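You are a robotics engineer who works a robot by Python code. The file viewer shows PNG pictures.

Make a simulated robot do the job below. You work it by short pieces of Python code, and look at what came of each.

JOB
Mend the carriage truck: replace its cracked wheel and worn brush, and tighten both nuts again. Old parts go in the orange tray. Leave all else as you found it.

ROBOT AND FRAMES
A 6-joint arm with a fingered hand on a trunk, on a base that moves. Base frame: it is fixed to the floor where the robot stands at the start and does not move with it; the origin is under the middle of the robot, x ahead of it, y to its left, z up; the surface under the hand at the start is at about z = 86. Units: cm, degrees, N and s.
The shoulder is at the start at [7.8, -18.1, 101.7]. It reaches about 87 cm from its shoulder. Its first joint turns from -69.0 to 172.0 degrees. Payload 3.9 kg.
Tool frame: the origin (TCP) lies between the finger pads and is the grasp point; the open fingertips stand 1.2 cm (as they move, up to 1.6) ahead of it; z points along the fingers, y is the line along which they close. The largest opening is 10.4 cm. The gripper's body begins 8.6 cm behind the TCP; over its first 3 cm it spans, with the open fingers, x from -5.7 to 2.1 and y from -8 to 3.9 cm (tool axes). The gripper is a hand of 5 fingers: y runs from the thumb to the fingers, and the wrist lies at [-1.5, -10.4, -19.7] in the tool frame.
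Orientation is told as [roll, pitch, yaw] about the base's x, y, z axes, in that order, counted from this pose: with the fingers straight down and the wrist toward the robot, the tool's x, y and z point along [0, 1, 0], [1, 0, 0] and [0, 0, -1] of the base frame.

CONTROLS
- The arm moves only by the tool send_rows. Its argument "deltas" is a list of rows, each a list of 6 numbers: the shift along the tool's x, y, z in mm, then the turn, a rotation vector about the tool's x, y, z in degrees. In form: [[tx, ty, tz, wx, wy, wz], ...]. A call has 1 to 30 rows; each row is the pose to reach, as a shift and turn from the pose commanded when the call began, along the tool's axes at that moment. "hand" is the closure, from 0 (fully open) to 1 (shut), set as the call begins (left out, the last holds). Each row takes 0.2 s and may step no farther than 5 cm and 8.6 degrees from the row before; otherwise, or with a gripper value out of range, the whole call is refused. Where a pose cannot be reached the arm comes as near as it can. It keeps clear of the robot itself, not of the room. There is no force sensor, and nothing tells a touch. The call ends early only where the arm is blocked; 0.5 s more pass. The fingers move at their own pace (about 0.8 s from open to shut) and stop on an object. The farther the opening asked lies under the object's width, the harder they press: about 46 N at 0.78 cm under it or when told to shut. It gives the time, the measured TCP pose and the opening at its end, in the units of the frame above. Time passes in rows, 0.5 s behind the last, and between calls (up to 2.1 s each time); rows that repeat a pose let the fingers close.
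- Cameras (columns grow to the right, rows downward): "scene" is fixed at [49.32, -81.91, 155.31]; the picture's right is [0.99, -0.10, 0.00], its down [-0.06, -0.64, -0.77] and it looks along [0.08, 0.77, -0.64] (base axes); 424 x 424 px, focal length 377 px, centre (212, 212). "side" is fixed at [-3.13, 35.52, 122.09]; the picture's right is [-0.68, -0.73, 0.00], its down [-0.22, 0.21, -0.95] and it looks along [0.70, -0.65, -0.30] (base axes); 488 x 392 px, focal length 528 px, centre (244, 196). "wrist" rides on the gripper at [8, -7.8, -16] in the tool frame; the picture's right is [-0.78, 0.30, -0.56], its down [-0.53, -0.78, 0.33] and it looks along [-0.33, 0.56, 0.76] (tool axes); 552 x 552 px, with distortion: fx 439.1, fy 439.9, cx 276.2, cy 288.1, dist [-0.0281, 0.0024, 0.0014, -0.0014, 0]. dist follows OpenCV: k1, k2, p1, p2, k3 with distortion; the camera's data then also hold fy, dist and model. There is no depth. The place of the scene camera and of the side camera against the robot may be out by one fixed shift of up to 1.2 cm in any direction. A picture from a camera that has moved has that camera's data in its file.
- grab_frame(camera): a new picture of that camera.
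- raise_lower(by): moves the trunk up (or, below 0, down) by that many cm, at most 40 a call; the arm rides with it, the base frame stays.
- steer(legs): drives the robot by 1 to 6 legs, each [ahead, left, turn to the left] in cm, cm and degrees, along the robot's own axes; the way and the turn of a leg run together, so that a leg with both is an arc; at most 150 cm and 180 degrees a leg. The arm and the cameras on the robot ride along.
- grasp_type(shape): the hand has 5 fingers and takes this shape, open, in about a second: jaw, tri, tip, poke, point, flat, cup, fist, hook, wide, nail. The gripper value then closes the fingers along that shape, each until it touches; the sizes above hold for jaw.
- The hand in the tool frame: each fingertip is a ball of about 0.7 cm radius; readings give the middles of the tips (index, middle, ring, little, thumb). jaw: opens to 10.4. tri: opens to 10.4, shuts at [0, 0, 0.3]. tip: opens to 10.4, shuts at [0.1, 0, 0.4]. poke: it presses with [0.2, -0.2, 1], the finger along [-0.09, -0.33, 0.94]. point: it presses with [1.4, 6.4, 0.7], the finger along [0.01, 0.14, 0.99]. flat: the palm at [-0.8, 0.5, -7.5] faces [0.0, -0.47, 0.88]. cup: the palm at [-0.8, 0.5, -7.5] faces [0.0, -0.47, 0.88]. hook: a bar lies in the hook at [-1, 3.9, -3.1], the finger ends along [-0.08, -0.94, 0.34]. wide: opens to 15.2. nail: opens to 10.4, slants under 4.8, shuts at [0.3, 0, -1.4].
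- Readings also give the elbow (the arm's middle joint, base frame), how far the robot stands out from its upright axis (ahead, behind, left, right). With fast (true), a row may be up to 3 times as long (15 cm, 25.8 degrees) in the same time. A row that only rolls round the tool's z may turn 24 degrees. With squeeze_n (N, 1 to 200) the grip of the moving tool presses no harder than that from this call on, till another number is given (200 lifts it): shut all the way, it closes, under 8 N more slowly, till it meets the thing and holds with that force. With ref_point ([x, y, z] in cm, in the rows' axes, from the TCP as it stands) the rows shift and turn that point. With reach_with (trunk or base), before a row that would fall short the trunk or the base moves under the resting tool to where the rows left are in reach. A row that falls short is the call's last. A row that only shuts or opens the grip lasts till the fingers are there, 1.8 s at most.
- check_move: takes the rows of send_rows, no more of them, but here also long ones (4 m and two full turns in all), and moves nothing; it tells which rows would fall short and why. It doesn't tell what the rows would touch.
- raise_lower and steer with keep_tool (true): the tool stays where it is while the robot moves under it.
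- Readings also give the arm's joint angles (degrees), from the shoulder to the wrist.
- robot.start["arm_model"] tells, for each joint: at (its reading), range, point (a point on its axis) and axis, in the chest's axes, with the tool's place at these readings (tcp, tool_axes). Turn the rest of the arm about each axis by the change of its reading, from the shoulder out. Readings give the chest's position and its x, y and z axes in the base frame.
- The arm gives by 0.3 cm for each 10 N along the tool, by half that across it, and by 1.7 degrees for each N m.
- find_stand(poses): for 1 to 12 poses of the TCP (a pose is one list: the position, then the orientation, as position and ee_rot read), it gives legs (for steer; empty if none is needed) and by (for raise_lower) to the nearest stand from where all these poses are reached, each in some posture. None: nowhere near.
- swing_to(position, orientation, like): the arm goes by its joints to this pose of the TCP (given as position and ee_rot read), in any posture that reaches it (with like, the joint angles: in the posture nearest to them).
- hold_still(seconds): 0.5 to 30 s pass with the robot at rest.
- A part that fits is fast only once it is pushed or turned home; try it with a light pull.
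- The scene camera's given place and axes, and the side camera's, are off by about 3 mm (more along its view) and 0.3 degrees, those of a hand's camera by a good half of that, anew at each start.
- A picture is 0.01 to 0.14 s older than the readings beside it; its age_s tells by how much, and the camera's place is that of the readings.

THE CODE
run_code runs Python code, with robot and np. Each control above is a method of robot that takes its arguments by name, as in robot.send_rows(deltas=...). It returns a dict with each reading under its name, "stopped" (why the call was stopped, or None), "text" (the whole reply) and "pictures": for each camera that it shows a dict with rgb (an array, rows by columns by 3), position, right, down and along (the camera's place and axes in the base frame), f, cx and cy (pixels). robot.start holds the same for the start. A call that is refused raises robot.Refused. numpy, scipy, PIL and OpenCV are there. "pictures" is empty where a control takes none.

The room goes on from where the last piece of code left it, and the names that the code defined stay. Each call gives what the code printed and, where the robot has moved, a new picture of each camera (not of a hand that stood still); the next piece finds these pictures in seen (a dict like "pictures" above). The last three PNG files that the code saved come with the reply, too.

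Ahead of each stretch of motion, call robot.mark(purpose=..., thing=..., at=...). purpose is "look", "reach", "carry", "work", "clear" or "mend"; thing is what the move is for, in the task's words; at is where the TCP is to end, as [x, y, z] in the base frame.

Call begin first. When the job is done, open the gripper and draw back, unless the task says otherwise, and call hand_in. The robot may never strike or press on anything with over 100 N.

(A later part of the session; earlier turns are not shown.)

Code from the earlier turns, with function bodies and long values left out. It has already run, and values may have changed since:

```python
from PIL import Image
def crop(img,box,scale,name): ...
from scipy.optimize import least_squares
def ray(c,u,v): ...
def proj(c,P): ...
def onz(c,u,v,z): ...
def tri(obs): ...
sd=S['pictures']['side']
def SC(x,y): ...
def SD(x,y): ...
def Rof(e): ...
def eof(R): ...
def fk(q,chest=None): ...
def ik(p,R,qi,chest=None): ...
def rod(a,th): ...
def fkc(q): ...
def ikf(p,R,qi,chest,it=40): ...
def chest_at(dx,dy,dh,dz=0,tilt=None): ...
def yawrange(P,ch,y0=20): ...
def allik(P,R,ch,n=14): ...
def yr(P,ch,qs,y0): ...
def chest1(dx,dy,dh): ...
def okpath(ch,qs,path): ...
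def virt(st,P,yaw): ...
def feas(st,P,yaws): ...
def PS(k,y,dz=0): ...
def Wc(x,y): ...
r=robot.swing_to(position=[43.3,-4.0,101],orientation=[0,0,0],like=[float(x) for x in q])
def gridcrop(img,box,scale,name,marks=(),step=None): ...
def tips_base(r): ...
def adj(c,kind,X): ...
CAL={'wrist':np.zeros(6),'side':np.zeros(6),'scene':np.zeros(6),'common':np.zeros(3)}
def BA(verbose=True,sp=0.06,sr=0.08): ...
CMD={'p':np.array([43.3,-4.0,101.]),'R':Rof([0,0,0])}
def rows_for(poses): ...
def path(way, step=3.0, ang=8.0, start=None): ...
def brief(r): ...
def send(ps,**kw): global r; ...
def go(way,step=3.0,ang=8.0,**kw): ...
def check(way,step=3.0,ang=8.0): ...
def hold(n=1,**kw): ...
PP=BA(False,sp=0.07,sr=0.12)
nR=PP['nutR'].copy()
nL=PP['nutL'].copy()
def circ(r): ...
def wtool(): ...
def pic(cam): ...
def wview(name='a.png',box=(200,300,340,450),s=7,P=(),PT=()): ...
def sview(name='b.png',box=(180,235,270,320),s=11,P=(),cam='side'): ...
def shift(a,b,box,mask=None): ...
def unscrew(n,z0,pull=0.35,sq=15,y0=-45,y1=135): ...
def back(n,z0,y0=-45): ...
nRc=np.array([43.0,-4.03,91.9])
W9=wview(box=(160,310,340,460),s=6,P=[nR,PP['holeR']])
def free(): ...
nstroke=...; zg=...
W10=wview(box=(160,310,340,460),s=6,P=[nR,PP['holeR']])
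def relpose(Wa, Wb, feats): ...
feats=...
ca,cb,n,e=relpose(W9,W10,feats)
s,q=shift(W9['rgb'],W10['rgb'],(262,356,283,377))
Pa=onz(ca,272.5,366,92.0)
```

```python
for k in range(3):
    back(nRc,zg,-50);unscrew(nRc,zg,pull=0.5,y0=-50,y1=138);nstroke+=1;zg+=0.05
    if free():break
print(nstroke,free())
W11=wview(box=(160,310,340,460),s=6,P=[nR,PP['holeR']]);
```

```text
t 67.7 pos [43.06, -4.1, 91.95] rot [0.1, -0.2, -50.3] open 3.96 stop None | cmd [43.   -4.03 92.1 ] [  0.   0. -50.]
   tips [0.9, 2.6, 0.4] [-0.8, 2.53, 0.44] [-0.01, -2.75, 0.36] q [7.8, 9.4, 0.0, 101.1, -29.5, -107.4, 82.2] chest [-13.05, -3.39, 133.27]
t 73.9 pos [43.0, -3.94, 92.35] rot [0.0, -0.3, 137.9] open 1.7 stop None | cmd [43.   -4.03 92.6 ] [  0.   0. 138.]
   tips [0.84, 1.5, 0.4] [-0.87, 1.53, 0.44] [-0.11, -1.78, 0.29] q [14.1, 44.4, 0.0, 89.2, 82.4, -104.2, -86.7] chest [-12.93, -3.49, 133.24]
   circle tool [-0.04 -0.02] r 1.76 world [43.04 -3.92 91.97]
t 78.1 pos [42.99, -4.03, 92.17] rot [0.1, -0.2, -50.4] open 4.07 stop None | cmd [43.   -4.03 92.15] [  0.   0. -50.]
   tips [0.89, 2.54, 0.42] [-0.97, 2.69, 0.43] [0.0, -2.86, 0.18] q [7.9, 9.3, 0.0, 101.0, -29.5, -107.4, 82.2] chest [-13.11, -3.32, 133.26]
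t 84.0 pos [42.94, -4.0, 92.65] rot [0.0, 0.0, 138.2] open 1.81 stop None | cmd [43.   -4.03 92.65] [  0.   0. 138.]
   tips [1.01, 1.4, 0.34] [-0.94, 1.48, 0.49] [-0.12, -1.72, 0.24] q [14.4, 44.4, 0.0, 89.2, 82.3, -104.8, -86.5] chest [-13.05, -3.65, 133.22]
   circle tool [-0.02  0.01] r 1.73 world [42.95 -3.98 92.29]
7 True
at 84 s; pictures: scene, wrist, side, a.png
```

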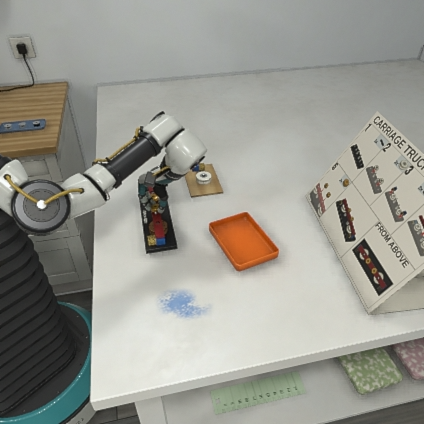

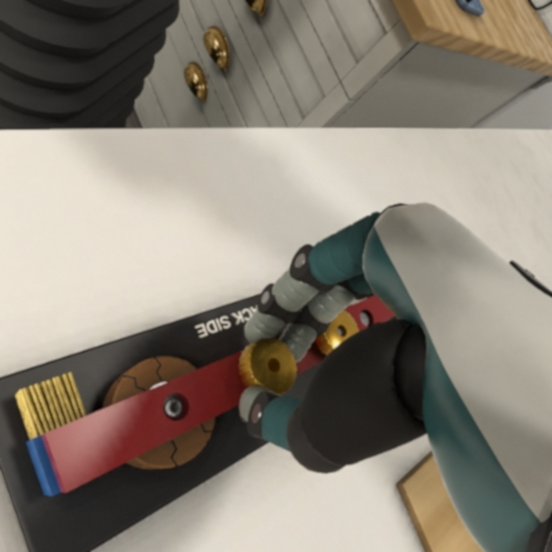

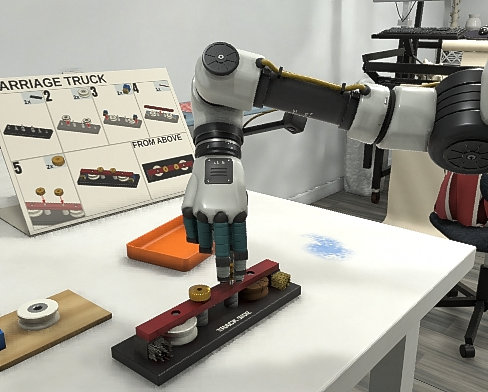

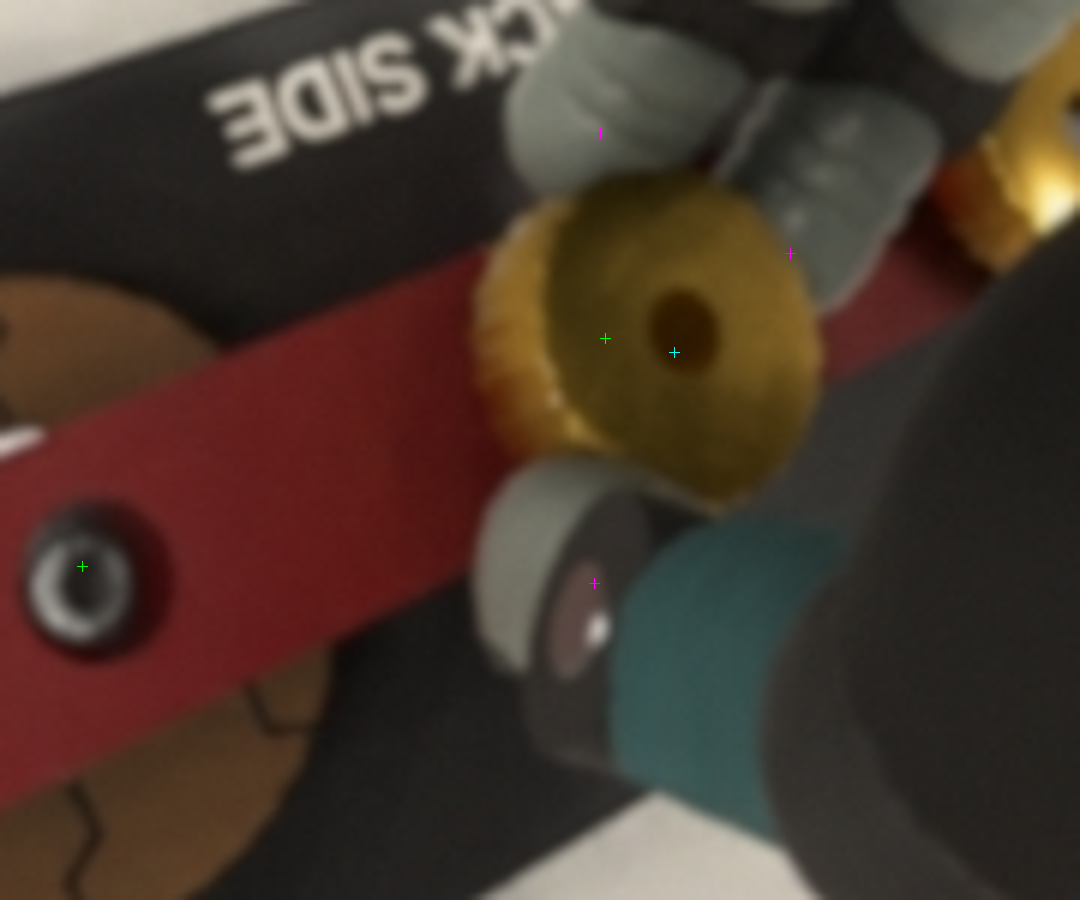

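```python
cs=adj(sd,'side',CAL)
def zon(c,u,v,xy):
    o,d=ray(c,u,v);t=((np.array(xy[:2])-o[:2])@d[:2])/(d[:2]@d[:2]);return o[2]+t*d[2]
print('table',zon(cs,90+343/5,240+730/5,PP['plL_near']),zon(cs,90+110/5,240+586/5,PP['plL_far']),zon(cs,897/8,270+383/8,PP['bd_nr']),'bar bottom',zon(cs,90+298/5,240+509/5,PP['barL_near']),PP['barL_near'])
parkR=np.array([51.8,-3.8,87.4])
way=[([43.0,-4.03,94.2],135,0.6),([47,-3.9,94.3],100),([parkR[0],parkR[1],90.5],65),([parkR[0],parkR[1],88.0],55,1.2)]
print(check(way))
robot.mark(purpose='carry',thing='right nut',at=list(parkR))
go(way)
W12=wview(box=(160,290,340,460),s=6);sd12=sview(box=(150,235,270,320),s=9)
```

```text
table 86.19512181139712 86.14582727936087 85.95420446146986 bar bottom 89.60613346701396 [40.15 10.   90.52]
every row is in reach
fingertips at the last pose, as now bent (base frame): [[51.8, -2.1, 87.6], [53.4, -3.1, 87.6], [53.6, -5.6, 94.6], [54.5, -6.4, 95.1], [50.9, -5.2, 87.8]]
t 87.7 pos [51.8, -3.87, 87.98] rot [0.3, -0.2, 54.9] open 1.78 stop None | cmd [51.8 -3.8 88. ] [ 0.  0. 55.]
   tips [0.99, 1.41, 0.48] [-0.94, 1.48, 0.49] [-0.07, -1.8, 0.29] q [0.0, 43.9, 0.0, 93.7, 51.1, -56.1, -11.8] chest [-13.03, -3.59, 133.34]
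at 88 s; pictures: scene, wrist, side, a.png, b.png
```

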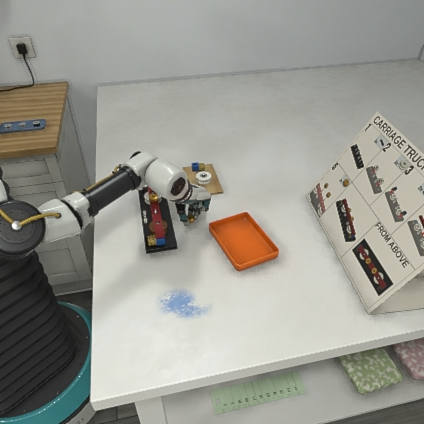

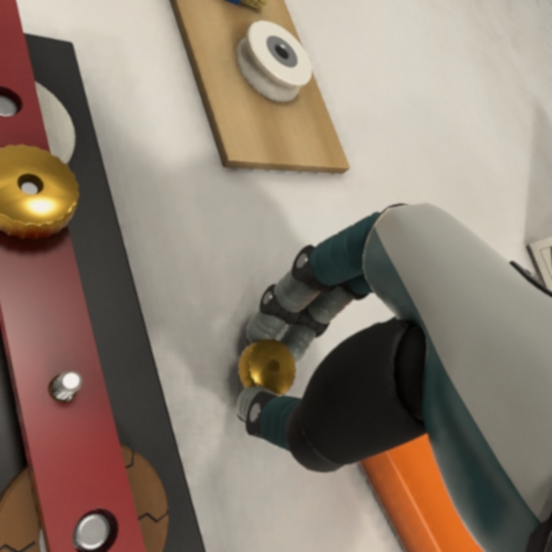

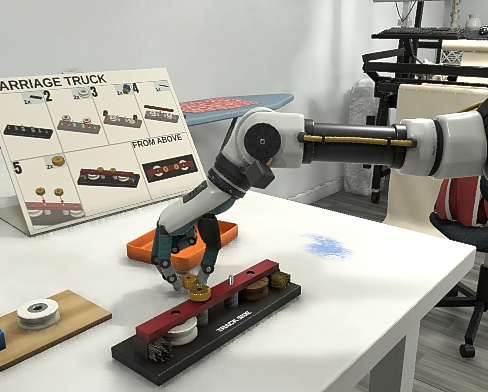

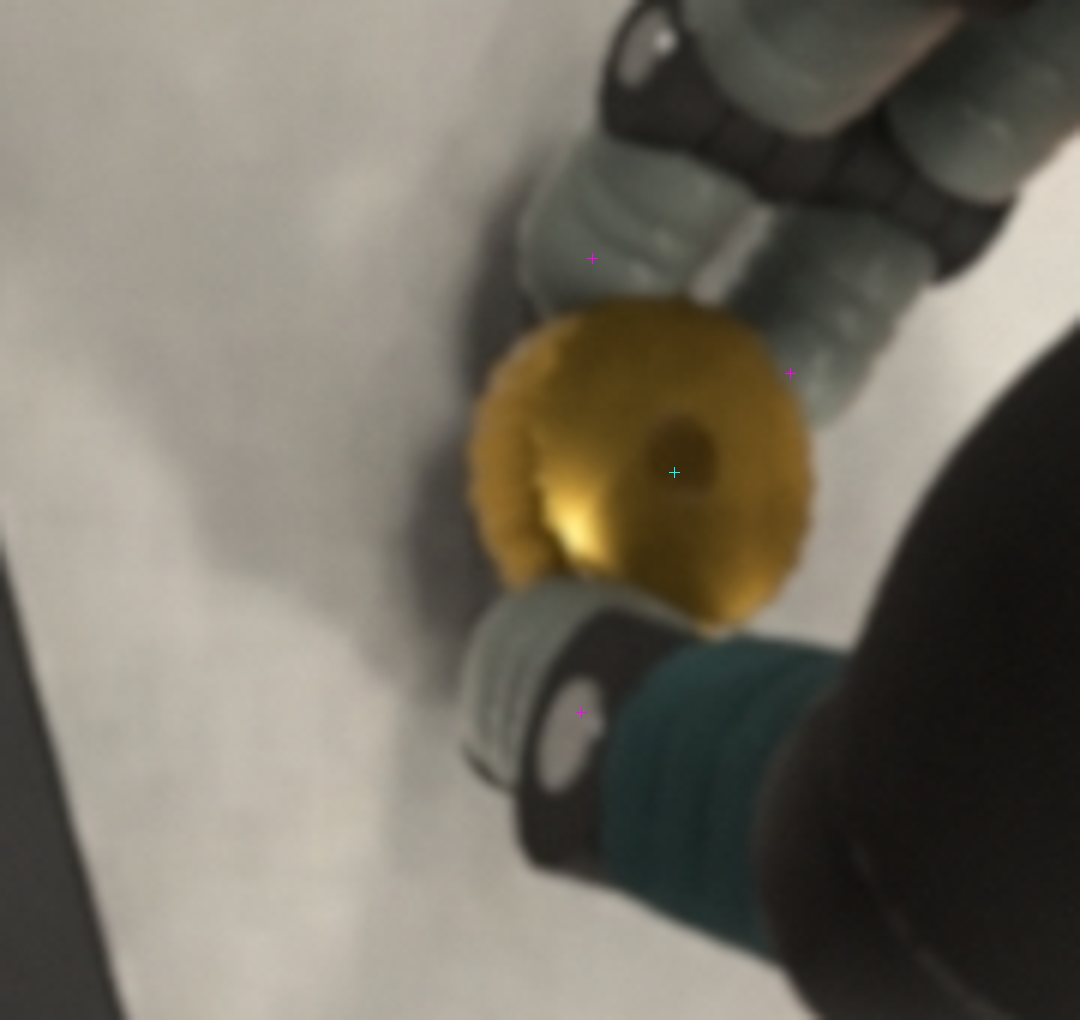

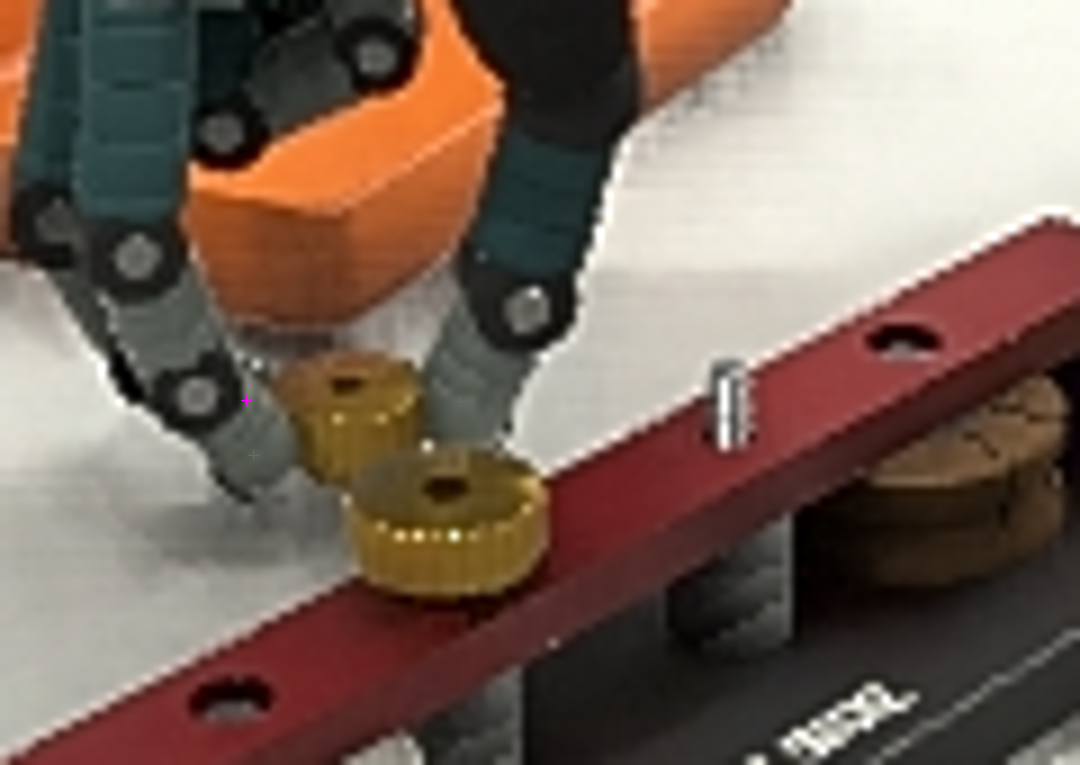

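```python
go([([parkR[0],parkR[1],87.33],55)],step=0.35);rPR=r;WPR=pic('wrist')
robot.mark(purpose='clear',thing='right nut',at=[parkR[0],parkR[1],92])
nLc=np.array([nRc[0]+nL[0]-nR[0],nRc[1]+nL[1]-nR[1],91.9]);print(nLc)
hold(1,hand=0.63)
robot.mark(purpose='reach',thing='left nut',at=[nLc[0],nLc[1],91.8])
way=[([parkR[0],parkR[1],89.5],55,1.2),([50.5,-3,93.5],35),([nLc[0],nLc[1],94.2],-35),([nLc[0],nLc[1],93.6],-48)]
print(check(way+[([nLc[0],nLc[1],91.8],-50)]))
go(way)
W13=wview(box=(160,290,340,460),s=6,P=[nL,PP['holeL']]);sd13=sview(box=(150,235,270,320),s=9)
```

```text
t 88.5 pos [51.85, -4.04, 87.33] rot [0.1, -0.2, 55.0] open 1.78 stop None | cmd [51.8  -3.8  87.33] [ 0.  0. 55.]
   tips [0.99, 1.41, 0.48] [-0.94, 1.48, 0.49] [-0.07, -1.8, 0.29] q [0.2, 43.0, 0.0, 92.7, 50.7, -55.6, -13.0] chest [-13.03, -3.6, 133.34]
[42.31  1.47 91.9 ]
t 89.9 pos [51.86, -3.99, 87.38] rot [0.1, -0.1, 55.0] open 3.91 stop None | cmd [51.8  -3.8  87.33] [ 0.  0. 55.]
   tips [0.78, 2.69, 0.39] [-0.81, 2.62, 0.4] [-0.03, -2.71, 0.31] q [0.3, 43.0, 0.0, 92.7, 50.7, -55.8, -12.9] chest [-13.03, -3.6, 133.34]
every row is in reach
fingertips at the last pose, as now bent (base frame): [[44.7, 0.1, 91.4], [43.4, -1.0, 91.4], [39.9, 0.4, 97.4], [39.0, -0.2, 98.2], [40.6, 3.5, 91.5]]
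t 93.6 pos [42.25, 1.51, 93.63] rot [0.1, -0.1, -48.4] open 3.91 stop None | cmd [42.31  1.47 93.6 ] [  0.   0. -48.]
   tips [0.78, 2.69, 0.39] [-0.81, 2.62, 0.4] [-0.03, -2.71, 0.31] q [13.8, 0.8, 0.0, 96.8, -38.3, -106.6, 78.1] chest [-13.08, -3.35, 133.27]
at 94 s; pictures: scene, wrist, side, a.png, b.png
```

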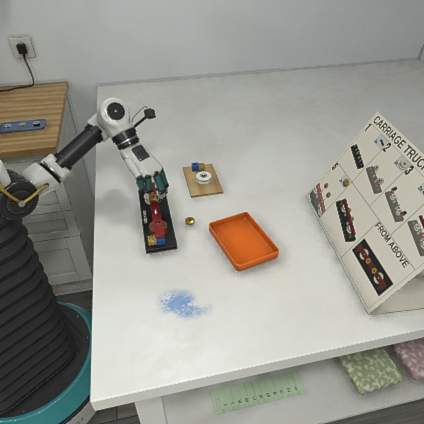

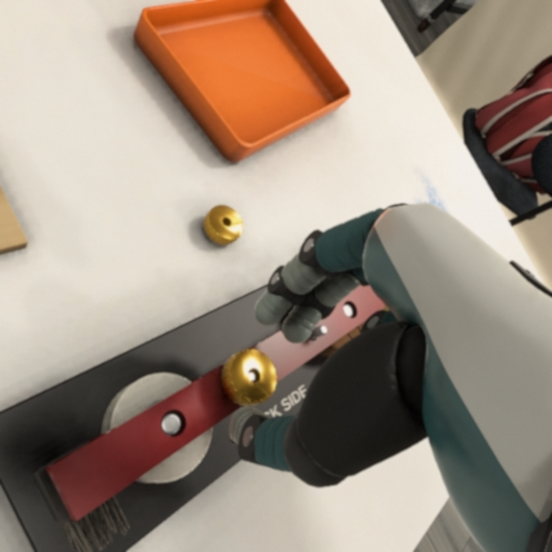

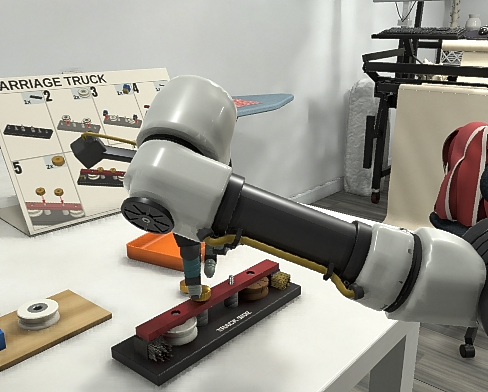

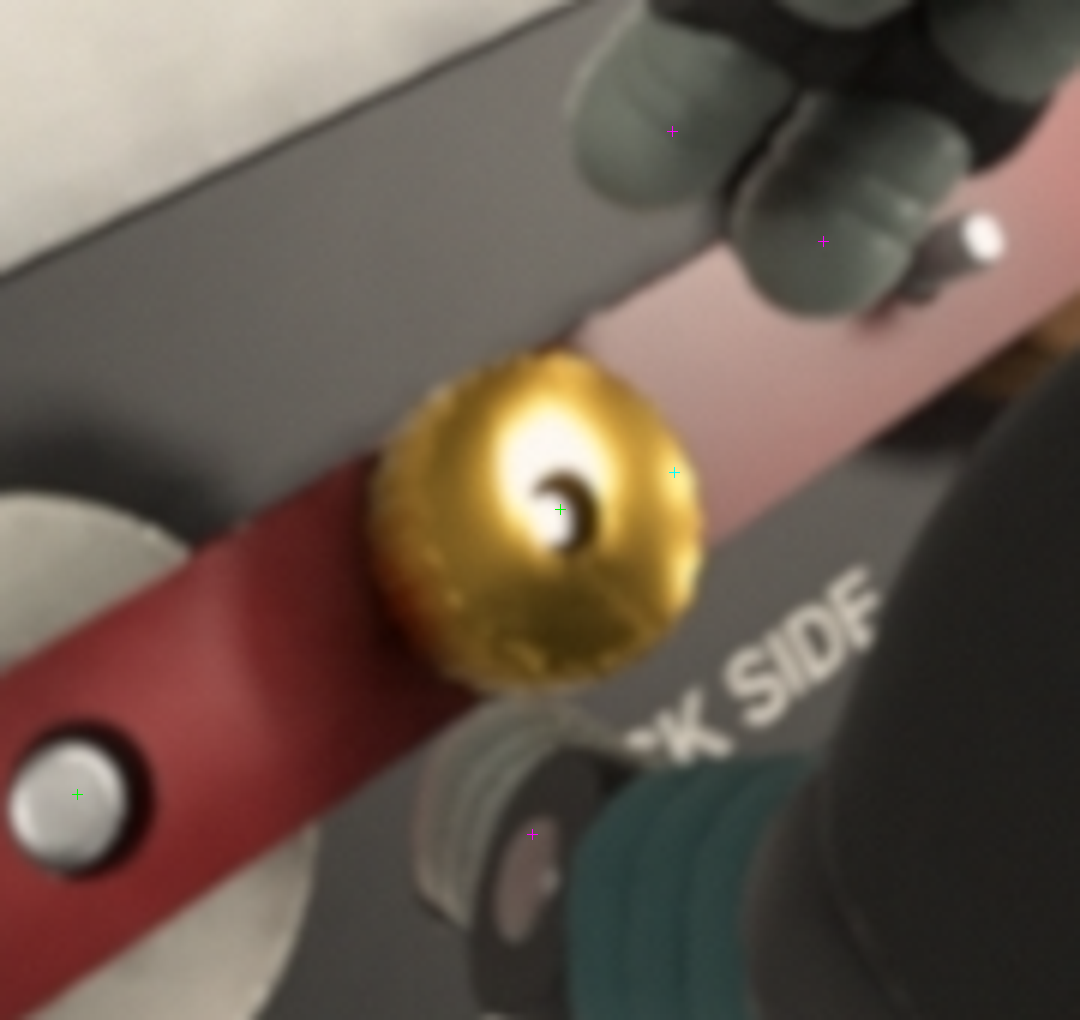

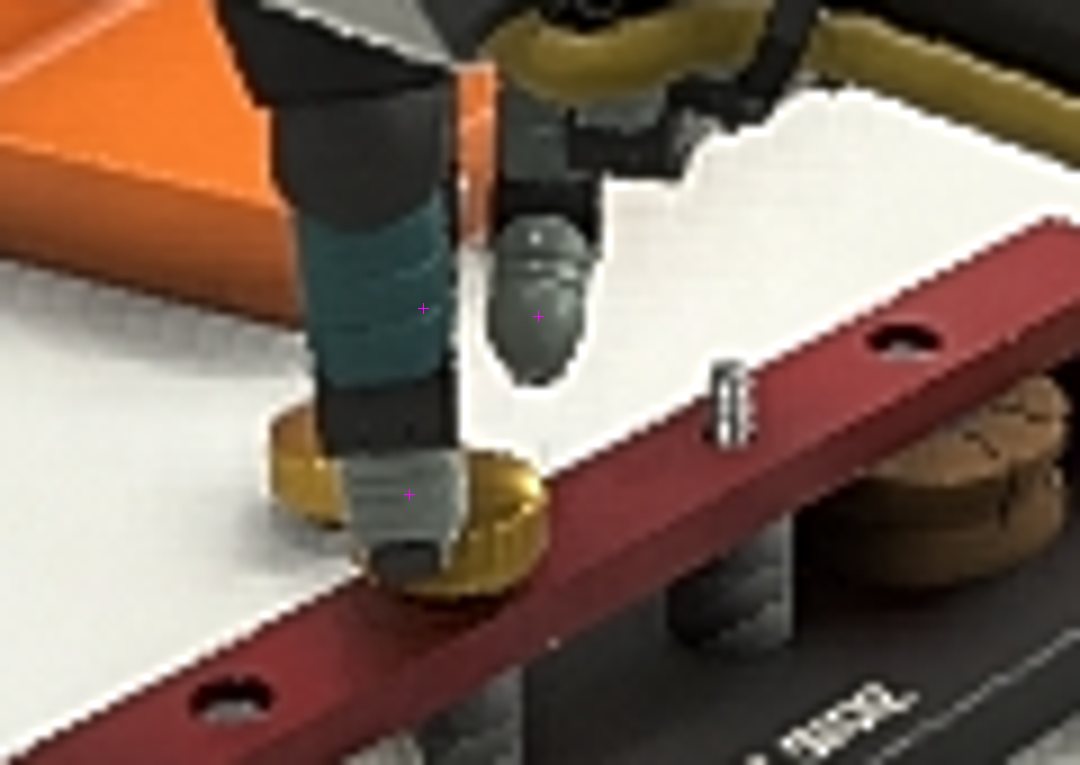

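```python
go([([nLc[0],nLc[1],91.85],-50)],step=0.9)
WL0=pic('wrist')
robot.mark(purpose='work',thing='left nut',at=[nLc[0],nLc[1],91.85])
unscrew(nLc,91.85,pull=0.08,sq=22,y0=-50,y1=138)
back(nLc,91.9,-50)
WL1=pic('wrist')
a=gridcrop(WL0['rgb'],(225,330,310,410),7,'a.png');b=gridcrop(WL1['rgb'],(225,330,310,410),7,'a.png')
Image.fromarray(np.hstack([a,b])).save('a.png')
```

```text
t 94.3 pos [42.29, 1.48, 92.01] rot [0.2, 0.0, -50.0] open 3.91 stop None | cmd [42.31  1.47 91.85] [  0.   0. -50.]
   tips [0.78, 2.69, 0.39] [-0.81, 2.62, 0.4] [-0.03, -2.71, 0.31] q [13.4, 0.7, 0.0, 94.3, -38.0, -105.3, 81.3] chest [-13.11, -3.36, 133.27]
t 100.3 pos [42.34, 1.58, 91.9] rot [0.2, -0.3, 138.1] open 1.76 stop None | cmd [42.31  1.47 91.93] [  0.   0. 138.]
   tips [0.93, 1.47, 0.43] [-0.83, 1.48, 0.37] [-0.12, -1.68, 0.24] q [20.0, 34.3, 0.0, 87.4, 72.9, -108.4, -84.4] chest [-13.05, -3.41, 133.21]
   circle tool [0.04 0.02] r 1.7 world [42.3   1.56 91.55]
t 104.6 pos [42.32, 1.44, 92.01] rot [0.1, 0.0, -50.2] open 3.95 stop None | cmd [42.31  1.47 91.9 ] [  0.   0. -50.]
   tips [0.9, 2.58, 0.36] [-0.85, 2.63, 0.36] [0.0, -2.71, 0.3] q [13.3, 0.8, 0.0, 94.4, -37.8, -105.4, 81.5] chest [-13.1, -3.37, 133.31]
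at 105 s; pictures: scene, wrist, side, a.png
```

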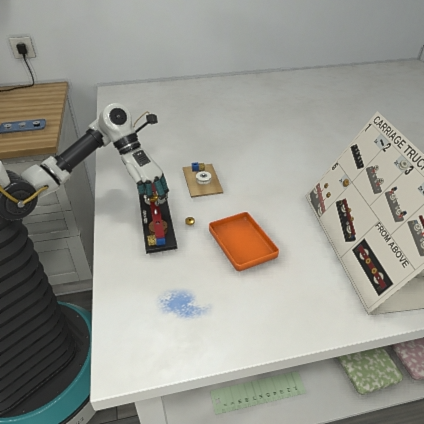

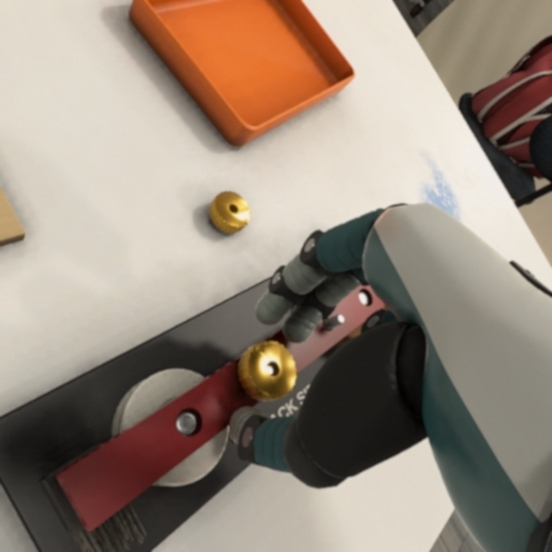

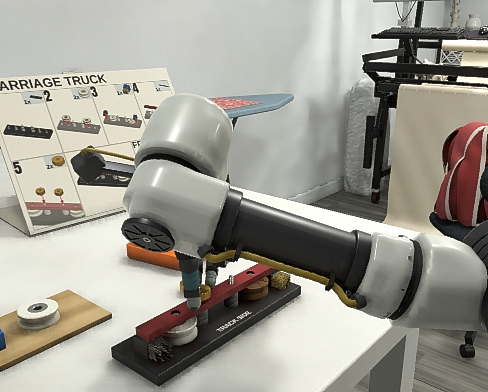

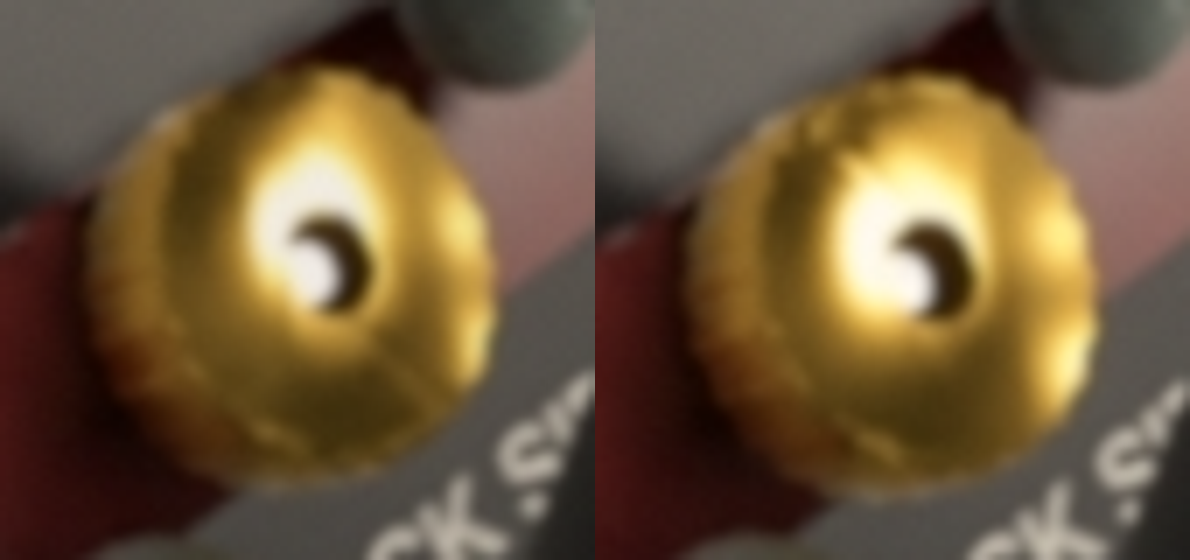

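```python
zg=91.9;nstroke=1
for k in range(7):
    if k: back(nLc,zg,-50)
    pull=0.5 if nstroke>=4 else 0.08
    unscrew(nLc,zg,pull=pull,y0=-50,y1=138);nstroke+=1;zg+=0.05
    if r['stopped'] or (pull>0.3 and free()):break
print(nstroke,free())
W14=wview(box=(160,310,340,460),s=6,P=[nL]);
```

```text
t 111.1 pos [42.32, 1.63, 91.99] rot [0.1, -0.5, 138.5] open 1.79 stop None | cmd [42.31  1.47 91.98] [  0.   0. 138.]
   tips [0.77, 1.52, 0.44] [-0.85, 1.49, 0.4] [-0.06, -1.84, 0.15] q [20.1, 34.4, 0.0, 87.3, 73.3, -108.5, -84.8] chest [-12.98, -3.35, 133.33]
   circle tool [-0.01 -0.07] r 1.77 world [42.38  1.59 91.66]
t 115.3 pos [42.33, 1.43, 91.92] rot [0.2, 0.1, -50.4] open 3.96 stop None | cmd [42.31  1.47 91.95] [  0.   0. -50.]
   tips [0.86, 2.65, 0.39] [-0.95, 2.6, 0.42] [-0.03, -2.68, 0.16] q [13.2, 0.9, 0.0, 94.5, -37.6, -105.6, 81.6] chest [-12.99, -3.38, 133.31]
t 121.2 pos [42.3, 1.64, 92.02] rot [0.0, -0.5, 138.1] open 1.74 stop None | cmd [42.31  1.47 92.03] [  0.   0. 138.]
   tips [0.79, 1.55, 0.46] [-0.87, 1.41, 0.41] [-0.06, -1.82, 0.39] q [19.9, 34.5, 0.0, 87.7, 73.3, -108.3, -84.5] chest [-13.05, -3.48, 133.38]
   circle tool [ 0.09 -0.07] r 1.76 world [42.29  1.53 91.6 ]
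t 125.6 pos [42.29, 1.53, 91.98] rot [0.0, -0.2, -50.1] open 3.96 stop None | cmd [42.31  1.47 92.  ] [  0.   0. -50.]
   tips [0.76, 2.73, 0.45] [-0.87, 2.69, 0.44] [-0.04, -2.76, 0.31] q [13.4, 0.6, 0.0, 94.2, -38.3, -105.4, 81.2] chest [-13.01, -3.38, 133.29]
t 131.8 pos [42.32, 1.68, 92.12] rot [0.0, -0.3, 138.3] open 1.78 stop None | cmd [42.31  1.47 92.08] [  0.   0. 138.]
   tips [0.89, 1.51, 0.4] [-0.9, 1.55, 0.44] [-0.04, -1.67, 0.34] q [20.0, 34.5, 0.0, 87.6, 73.2, -108.5, -84.4] chest [-12.85, -3.32, 133.23]
   circle tool [-0.04  0.06] r 1.73 world [42.3   1.75 91.73]
t 136.1 pos [42.36, 1.32, 92.12] rot [0.3, 0.0, -50.1] open 4.02 stop None | cmd [42.31  1.47 92.05] [  0.   0. -50.]
   tips [0.95, 2.57, 0.42] [-0.88, 2.7, 0.37] [-0.01, -2.77, 0.35] q [13.3, 0.9, 0.0, 94.6, -37.9, -105.5, 81.4] chest [-13.11, -3.43, 133.3]
t 142.3 pos [42.26, 1.5, 92.2] rot [0.1, -0.2, 138.1] open 1.83 stop None | cmd [42.31  1.47 92.55] [  0.   0. 138.]
   tips [0.9, 1.5, 0.44] [-0.99, 1.54, 0.4] [-0.02, -1.74, 0.28] q [19.8, 34.8, 0.0, 88.3, 73.6, -108.4, -83.8] chest [-12.91, -3.41, 133.16]
   circle tool [-0.08  0.03] r 1.77 world [42.29  1.58 91.83]
t 146.4 pos [42.28, 1.55, 92.09] rot [0.0, -0.3, -50.3] open 3.81 stop None | cmd [42.31  1.47 92.1 ] [  0.   0. -50.]
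   tips [0.88, 2.66, 0.37] [-0.91, 2.59, 0.43] [0.01, -2.81, 0.33] q [13.4, 0.7, 0.0, 94.3, -38.3, -105.5, 81.2] chest [-13.15, -3.29, 133.28]
t 152.3 pos [42.27, 1.55, 92.63] rot [-0.2, -0.2, 138.1] open 1.46 stop None | cmd [42.31  1.47 92.6 ] [  0.   0. 138.]
   tips [1.0, 1.42, 0.44] [-0.74, 1.55, 0.48] [-0.12, -1.62, 0.25] q [19.8, 35.2, 0.0, 88.8, 74.1, -108.4, -83.5] chest [-13.08, -3.46, 133.26]
   circle tool [0.02 0.05] r 1.68 world [42.21  1.57 92.24]
6 True
at 152 s; pictures: scene, wrist, side, a.png
```

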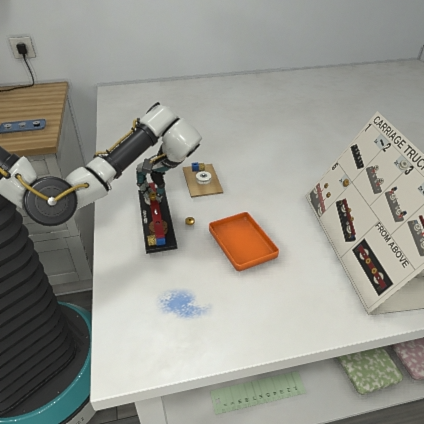

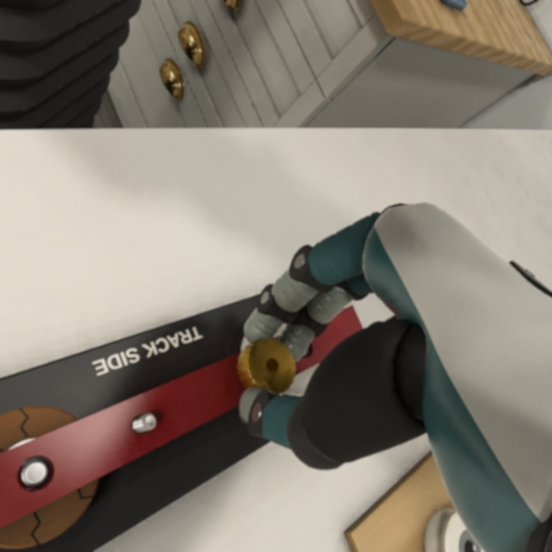

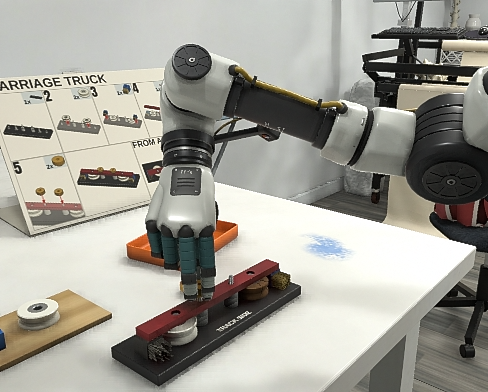

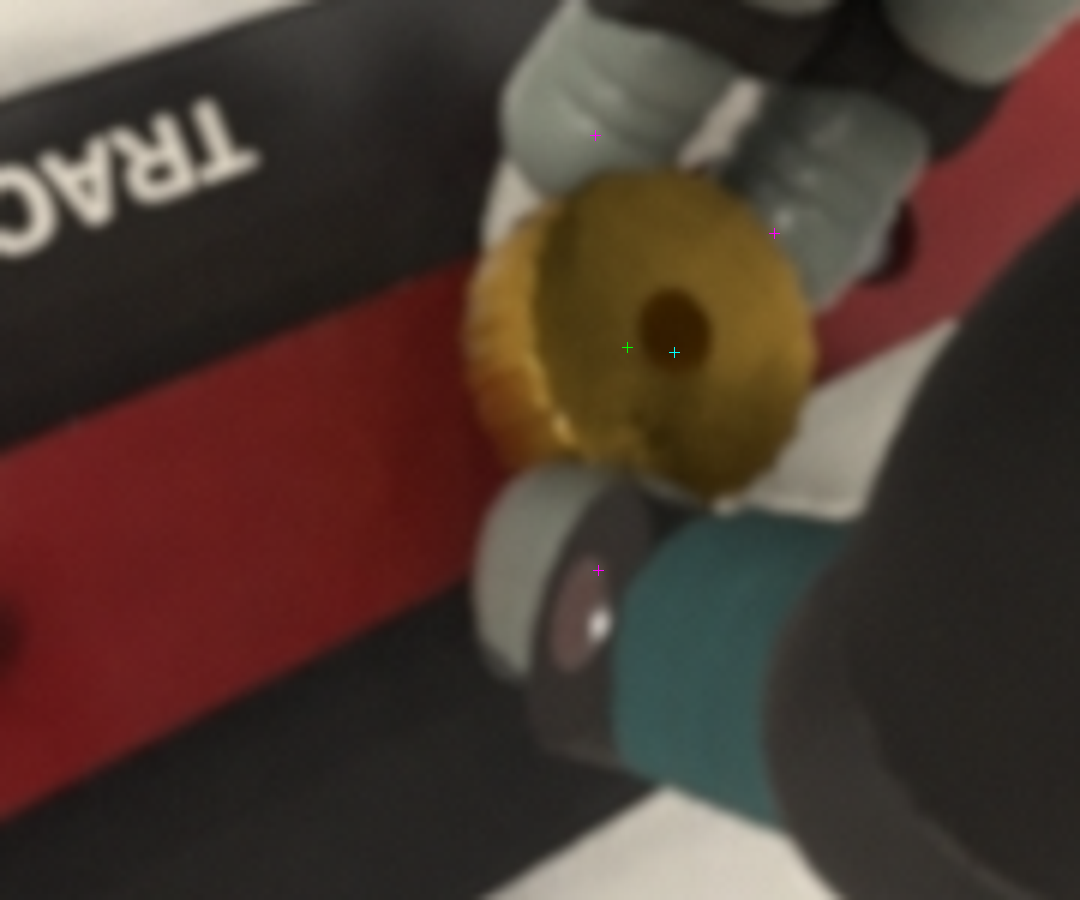

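```python
parkL=np.array([51.2,2.0,87.33])
robot.mark(purpose='carry',thing='left nut',at=list(parkL))
go([([nLc[0],nLc[1],94.2],135,0.6),([46.5,1.7,94.3],100),([parkL[0],parkL[1],90.5],65),([parkL[0],parkL[1],88.0],55,1.2),(parkL,55,0.35)]);rPL=r;WPL=pic('wrist')
robot.mark(purpose='clear',thing='left nut',at=[parkL[0],parkL[1],92])
hold(1,hand=0.63)
barC=(nRc+nLc)/2;barC[2]=90.6;print(barC)
robot.mark(purpose='reach',thing='bar',at=list(barC))
go([([parkL[0],parkL[1],89.5],55,1.2),([50,1.5,93.5],40),([barC[0],barC[1],94.0],7),([barC[0],barC[1],93.0],7)])
W15=wview(box=(100,260,380,480),s=4,P=[nL,nR,PP['holeL'],PP['holeR']]);sd15=sview(box=(150,235,270,320),s=9)
```

```text
t 156.4 pos [51.2, 2.1, 87.28] rot [0.3, -0.1, 55.0] open 1.56 stop None | cmd [51.2   2.   87.33] [ 0.  0. 55.]
   tips [0.91, 1.46, 0.39] [-0.93, 1.43, 0.41] [0.01, -1.82, 0.28] q [7.7, 32.3, 0.0, 91.2, 40.5, -62.3, -13.4] chest [-13.15, -3.51, 133.31]
t 157.9 pos [51.2, 2.09, 87.31] rot [0.2, -0.1, 55.0] open 3.82 stop None | cmd [51.2   2.   87.33] [ 0.  0. 55.]
   tips [0.9, 2.69, 0.37] [-0.92, 2.6, 0.49] [-0.08, -2.7, 0.28] q [7.7, 32.3, 0.0, 91.2, 40.5, -62.4, -13.4] chest [-13.16, -3.51, 133.31]
[42.65 -1.28 90.6 ]
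t 160.5 pos [42.59, -1.35, 93.04] rot [-0.3, -0.1, 6.9] open 3.82 stop None | cmd [42.65 -1.28 93.  ] [0. 0. 7.]
   tips [0.9, 2.69, 0.37] [-0.92, 2.6, 0.49] [-0.08, -2.7, 0.28] q [-5.1, 20.2, 0.0, 118.0, -4.3, -83.8, 41.9] chest [-13.06, -3.59, 133.17]
at 160 s; pictures: scene, wrist, side, a.png, b.png
```

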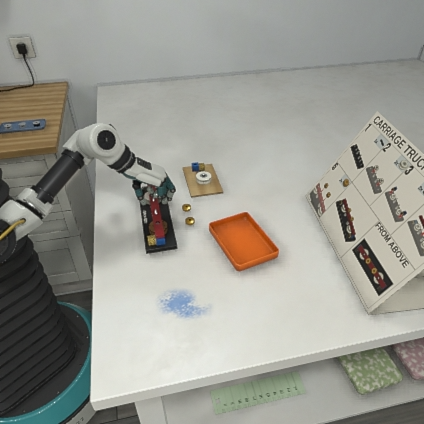

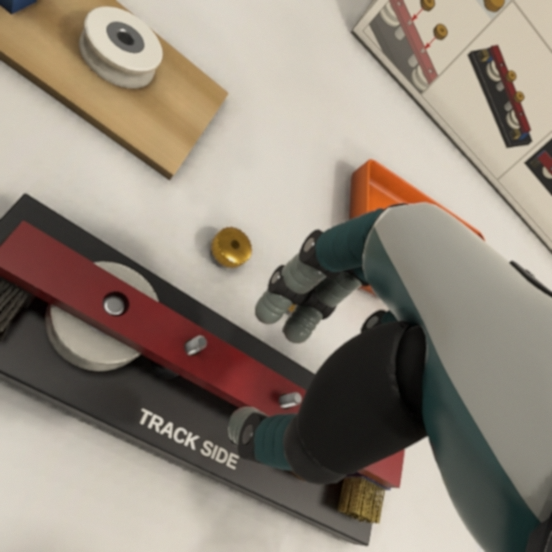

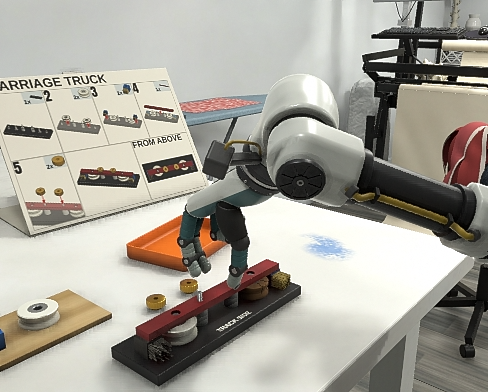

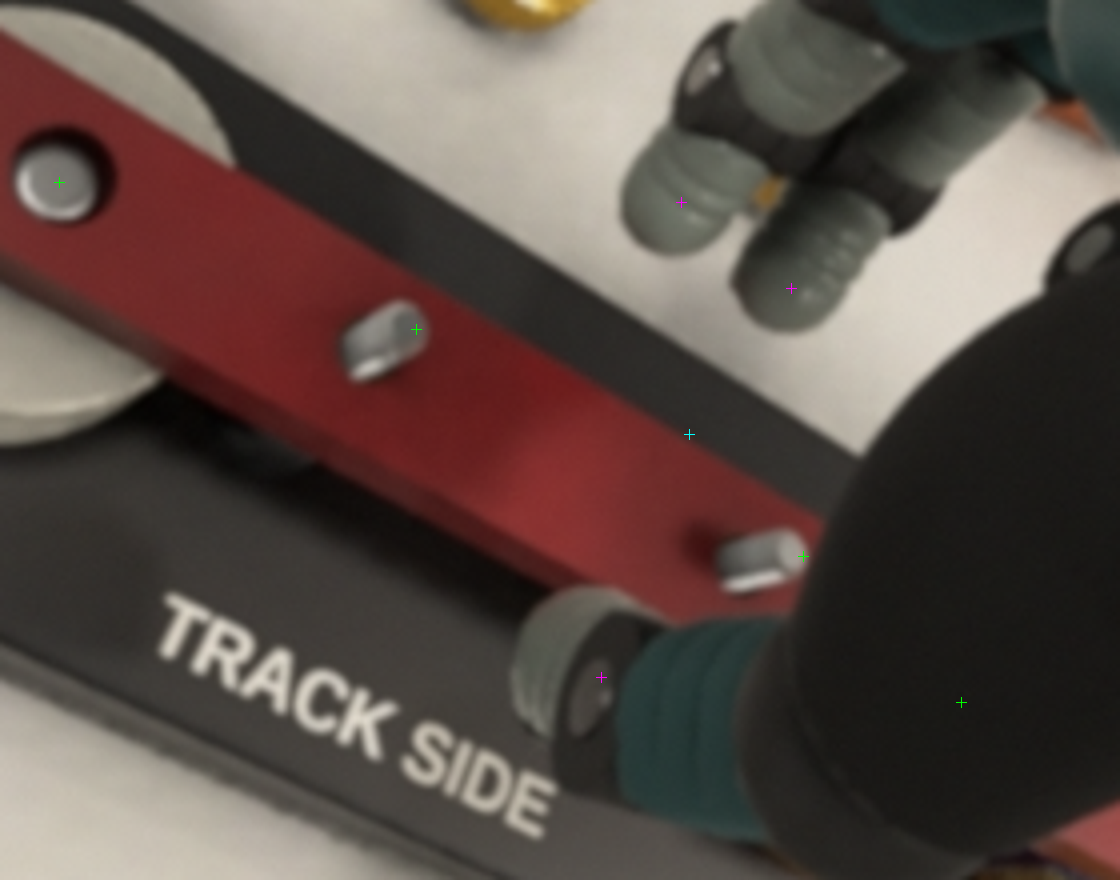

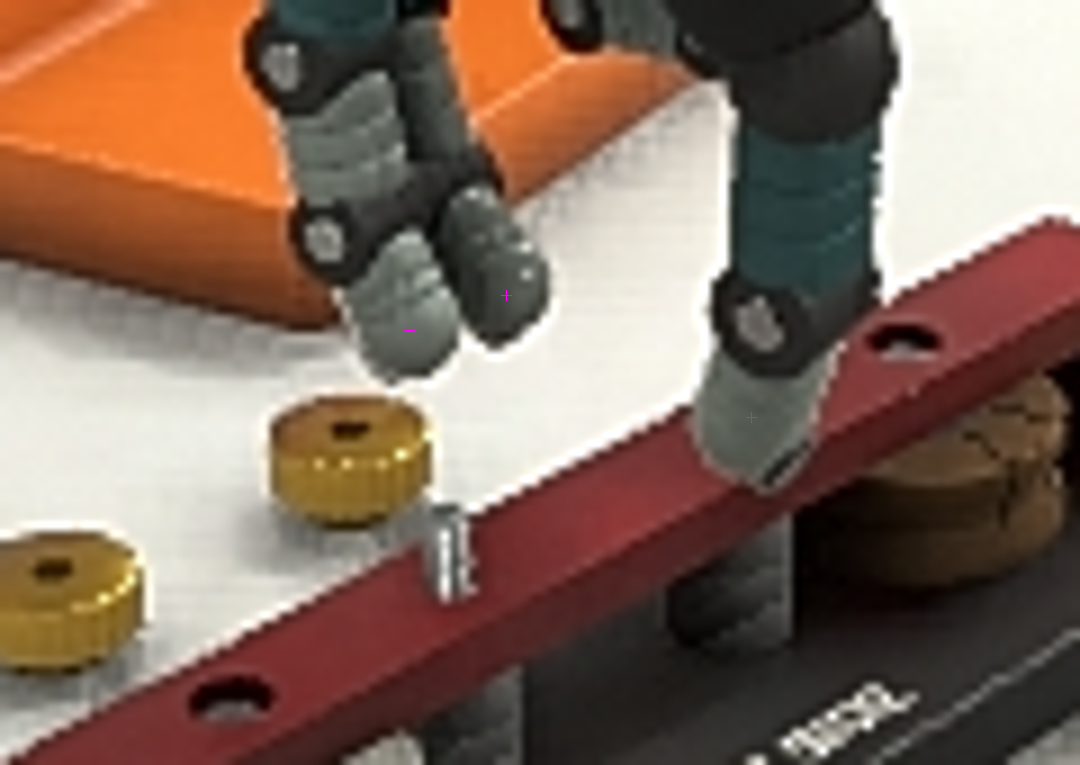

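```python
go([(barC,7)],step=0.8)
WB0=pic('wrist');rB0=r
hold(1,hand=1.0,squeeze_n=20)
WB1=pic('wrist');rB1=r;sdB1=pic('side')
robot.mark(purpose='carry',thing='bar',at=[51,-22,87.1])
go([(barC+[0,0,1.3],7)],step=0.35)
WB2=wview(box=(0,220,420,520),s=2.8);sdB2=sview(box=(120,240,300,380),s=6);rB2=r
```

```text
t 161.6 pos [42.71, -1.34, 90.64] rot [-0.3, -0.1, 6.9] open 3.82 stop None | cmd [42.65 -1.28 90.6 ] [0. 0. 7.]
   tips [0.9, 2.69, 0.37] [-0.92, 2.6, 0.49] [-0.08, -2.7, 0.28] q [-6.1, 18.6, 0.0, 114.4, -5.8, -79.4, 41.8] chest [-13.07, -3.59, 133.17]
t 163.4 pos [42.7, -1.32, 90.59] rot [-0.3, -0.1, 6.9] open 1.62 stop None | cmd [42.65 -1.28 90.6 ] [0. 0. 7.]
   tips [0.85, 1.55, 0.42] [-0.92, 1.64, 0.33] [-0.01, -1.51, 0.28] q [-6.1, 18.6, 0.0, 114.4, -5.9, -79.3, 41.8] chest [-13.06, -3.59, 133.17]
t 164.6 pos [42.84, -1.36, 91.98] rot [-0.3, -0.1, 7.0] open 1.59 stop None | cmd [42.65 -1.28 91.9 ] [0. 0. 7.]
   tips [0.85, 1.55, 0.42] [-0.93, 1.47, 0.37] [-0.01, -1.51, 0.28] q [-5.7, 19.7, 0.0, 116.3, -4.8, -81.6, 42.0] chest [-13.06, -3.56, 133.17]
at 165 s; pictures: scene, wrist, side, a.png, b.png
```

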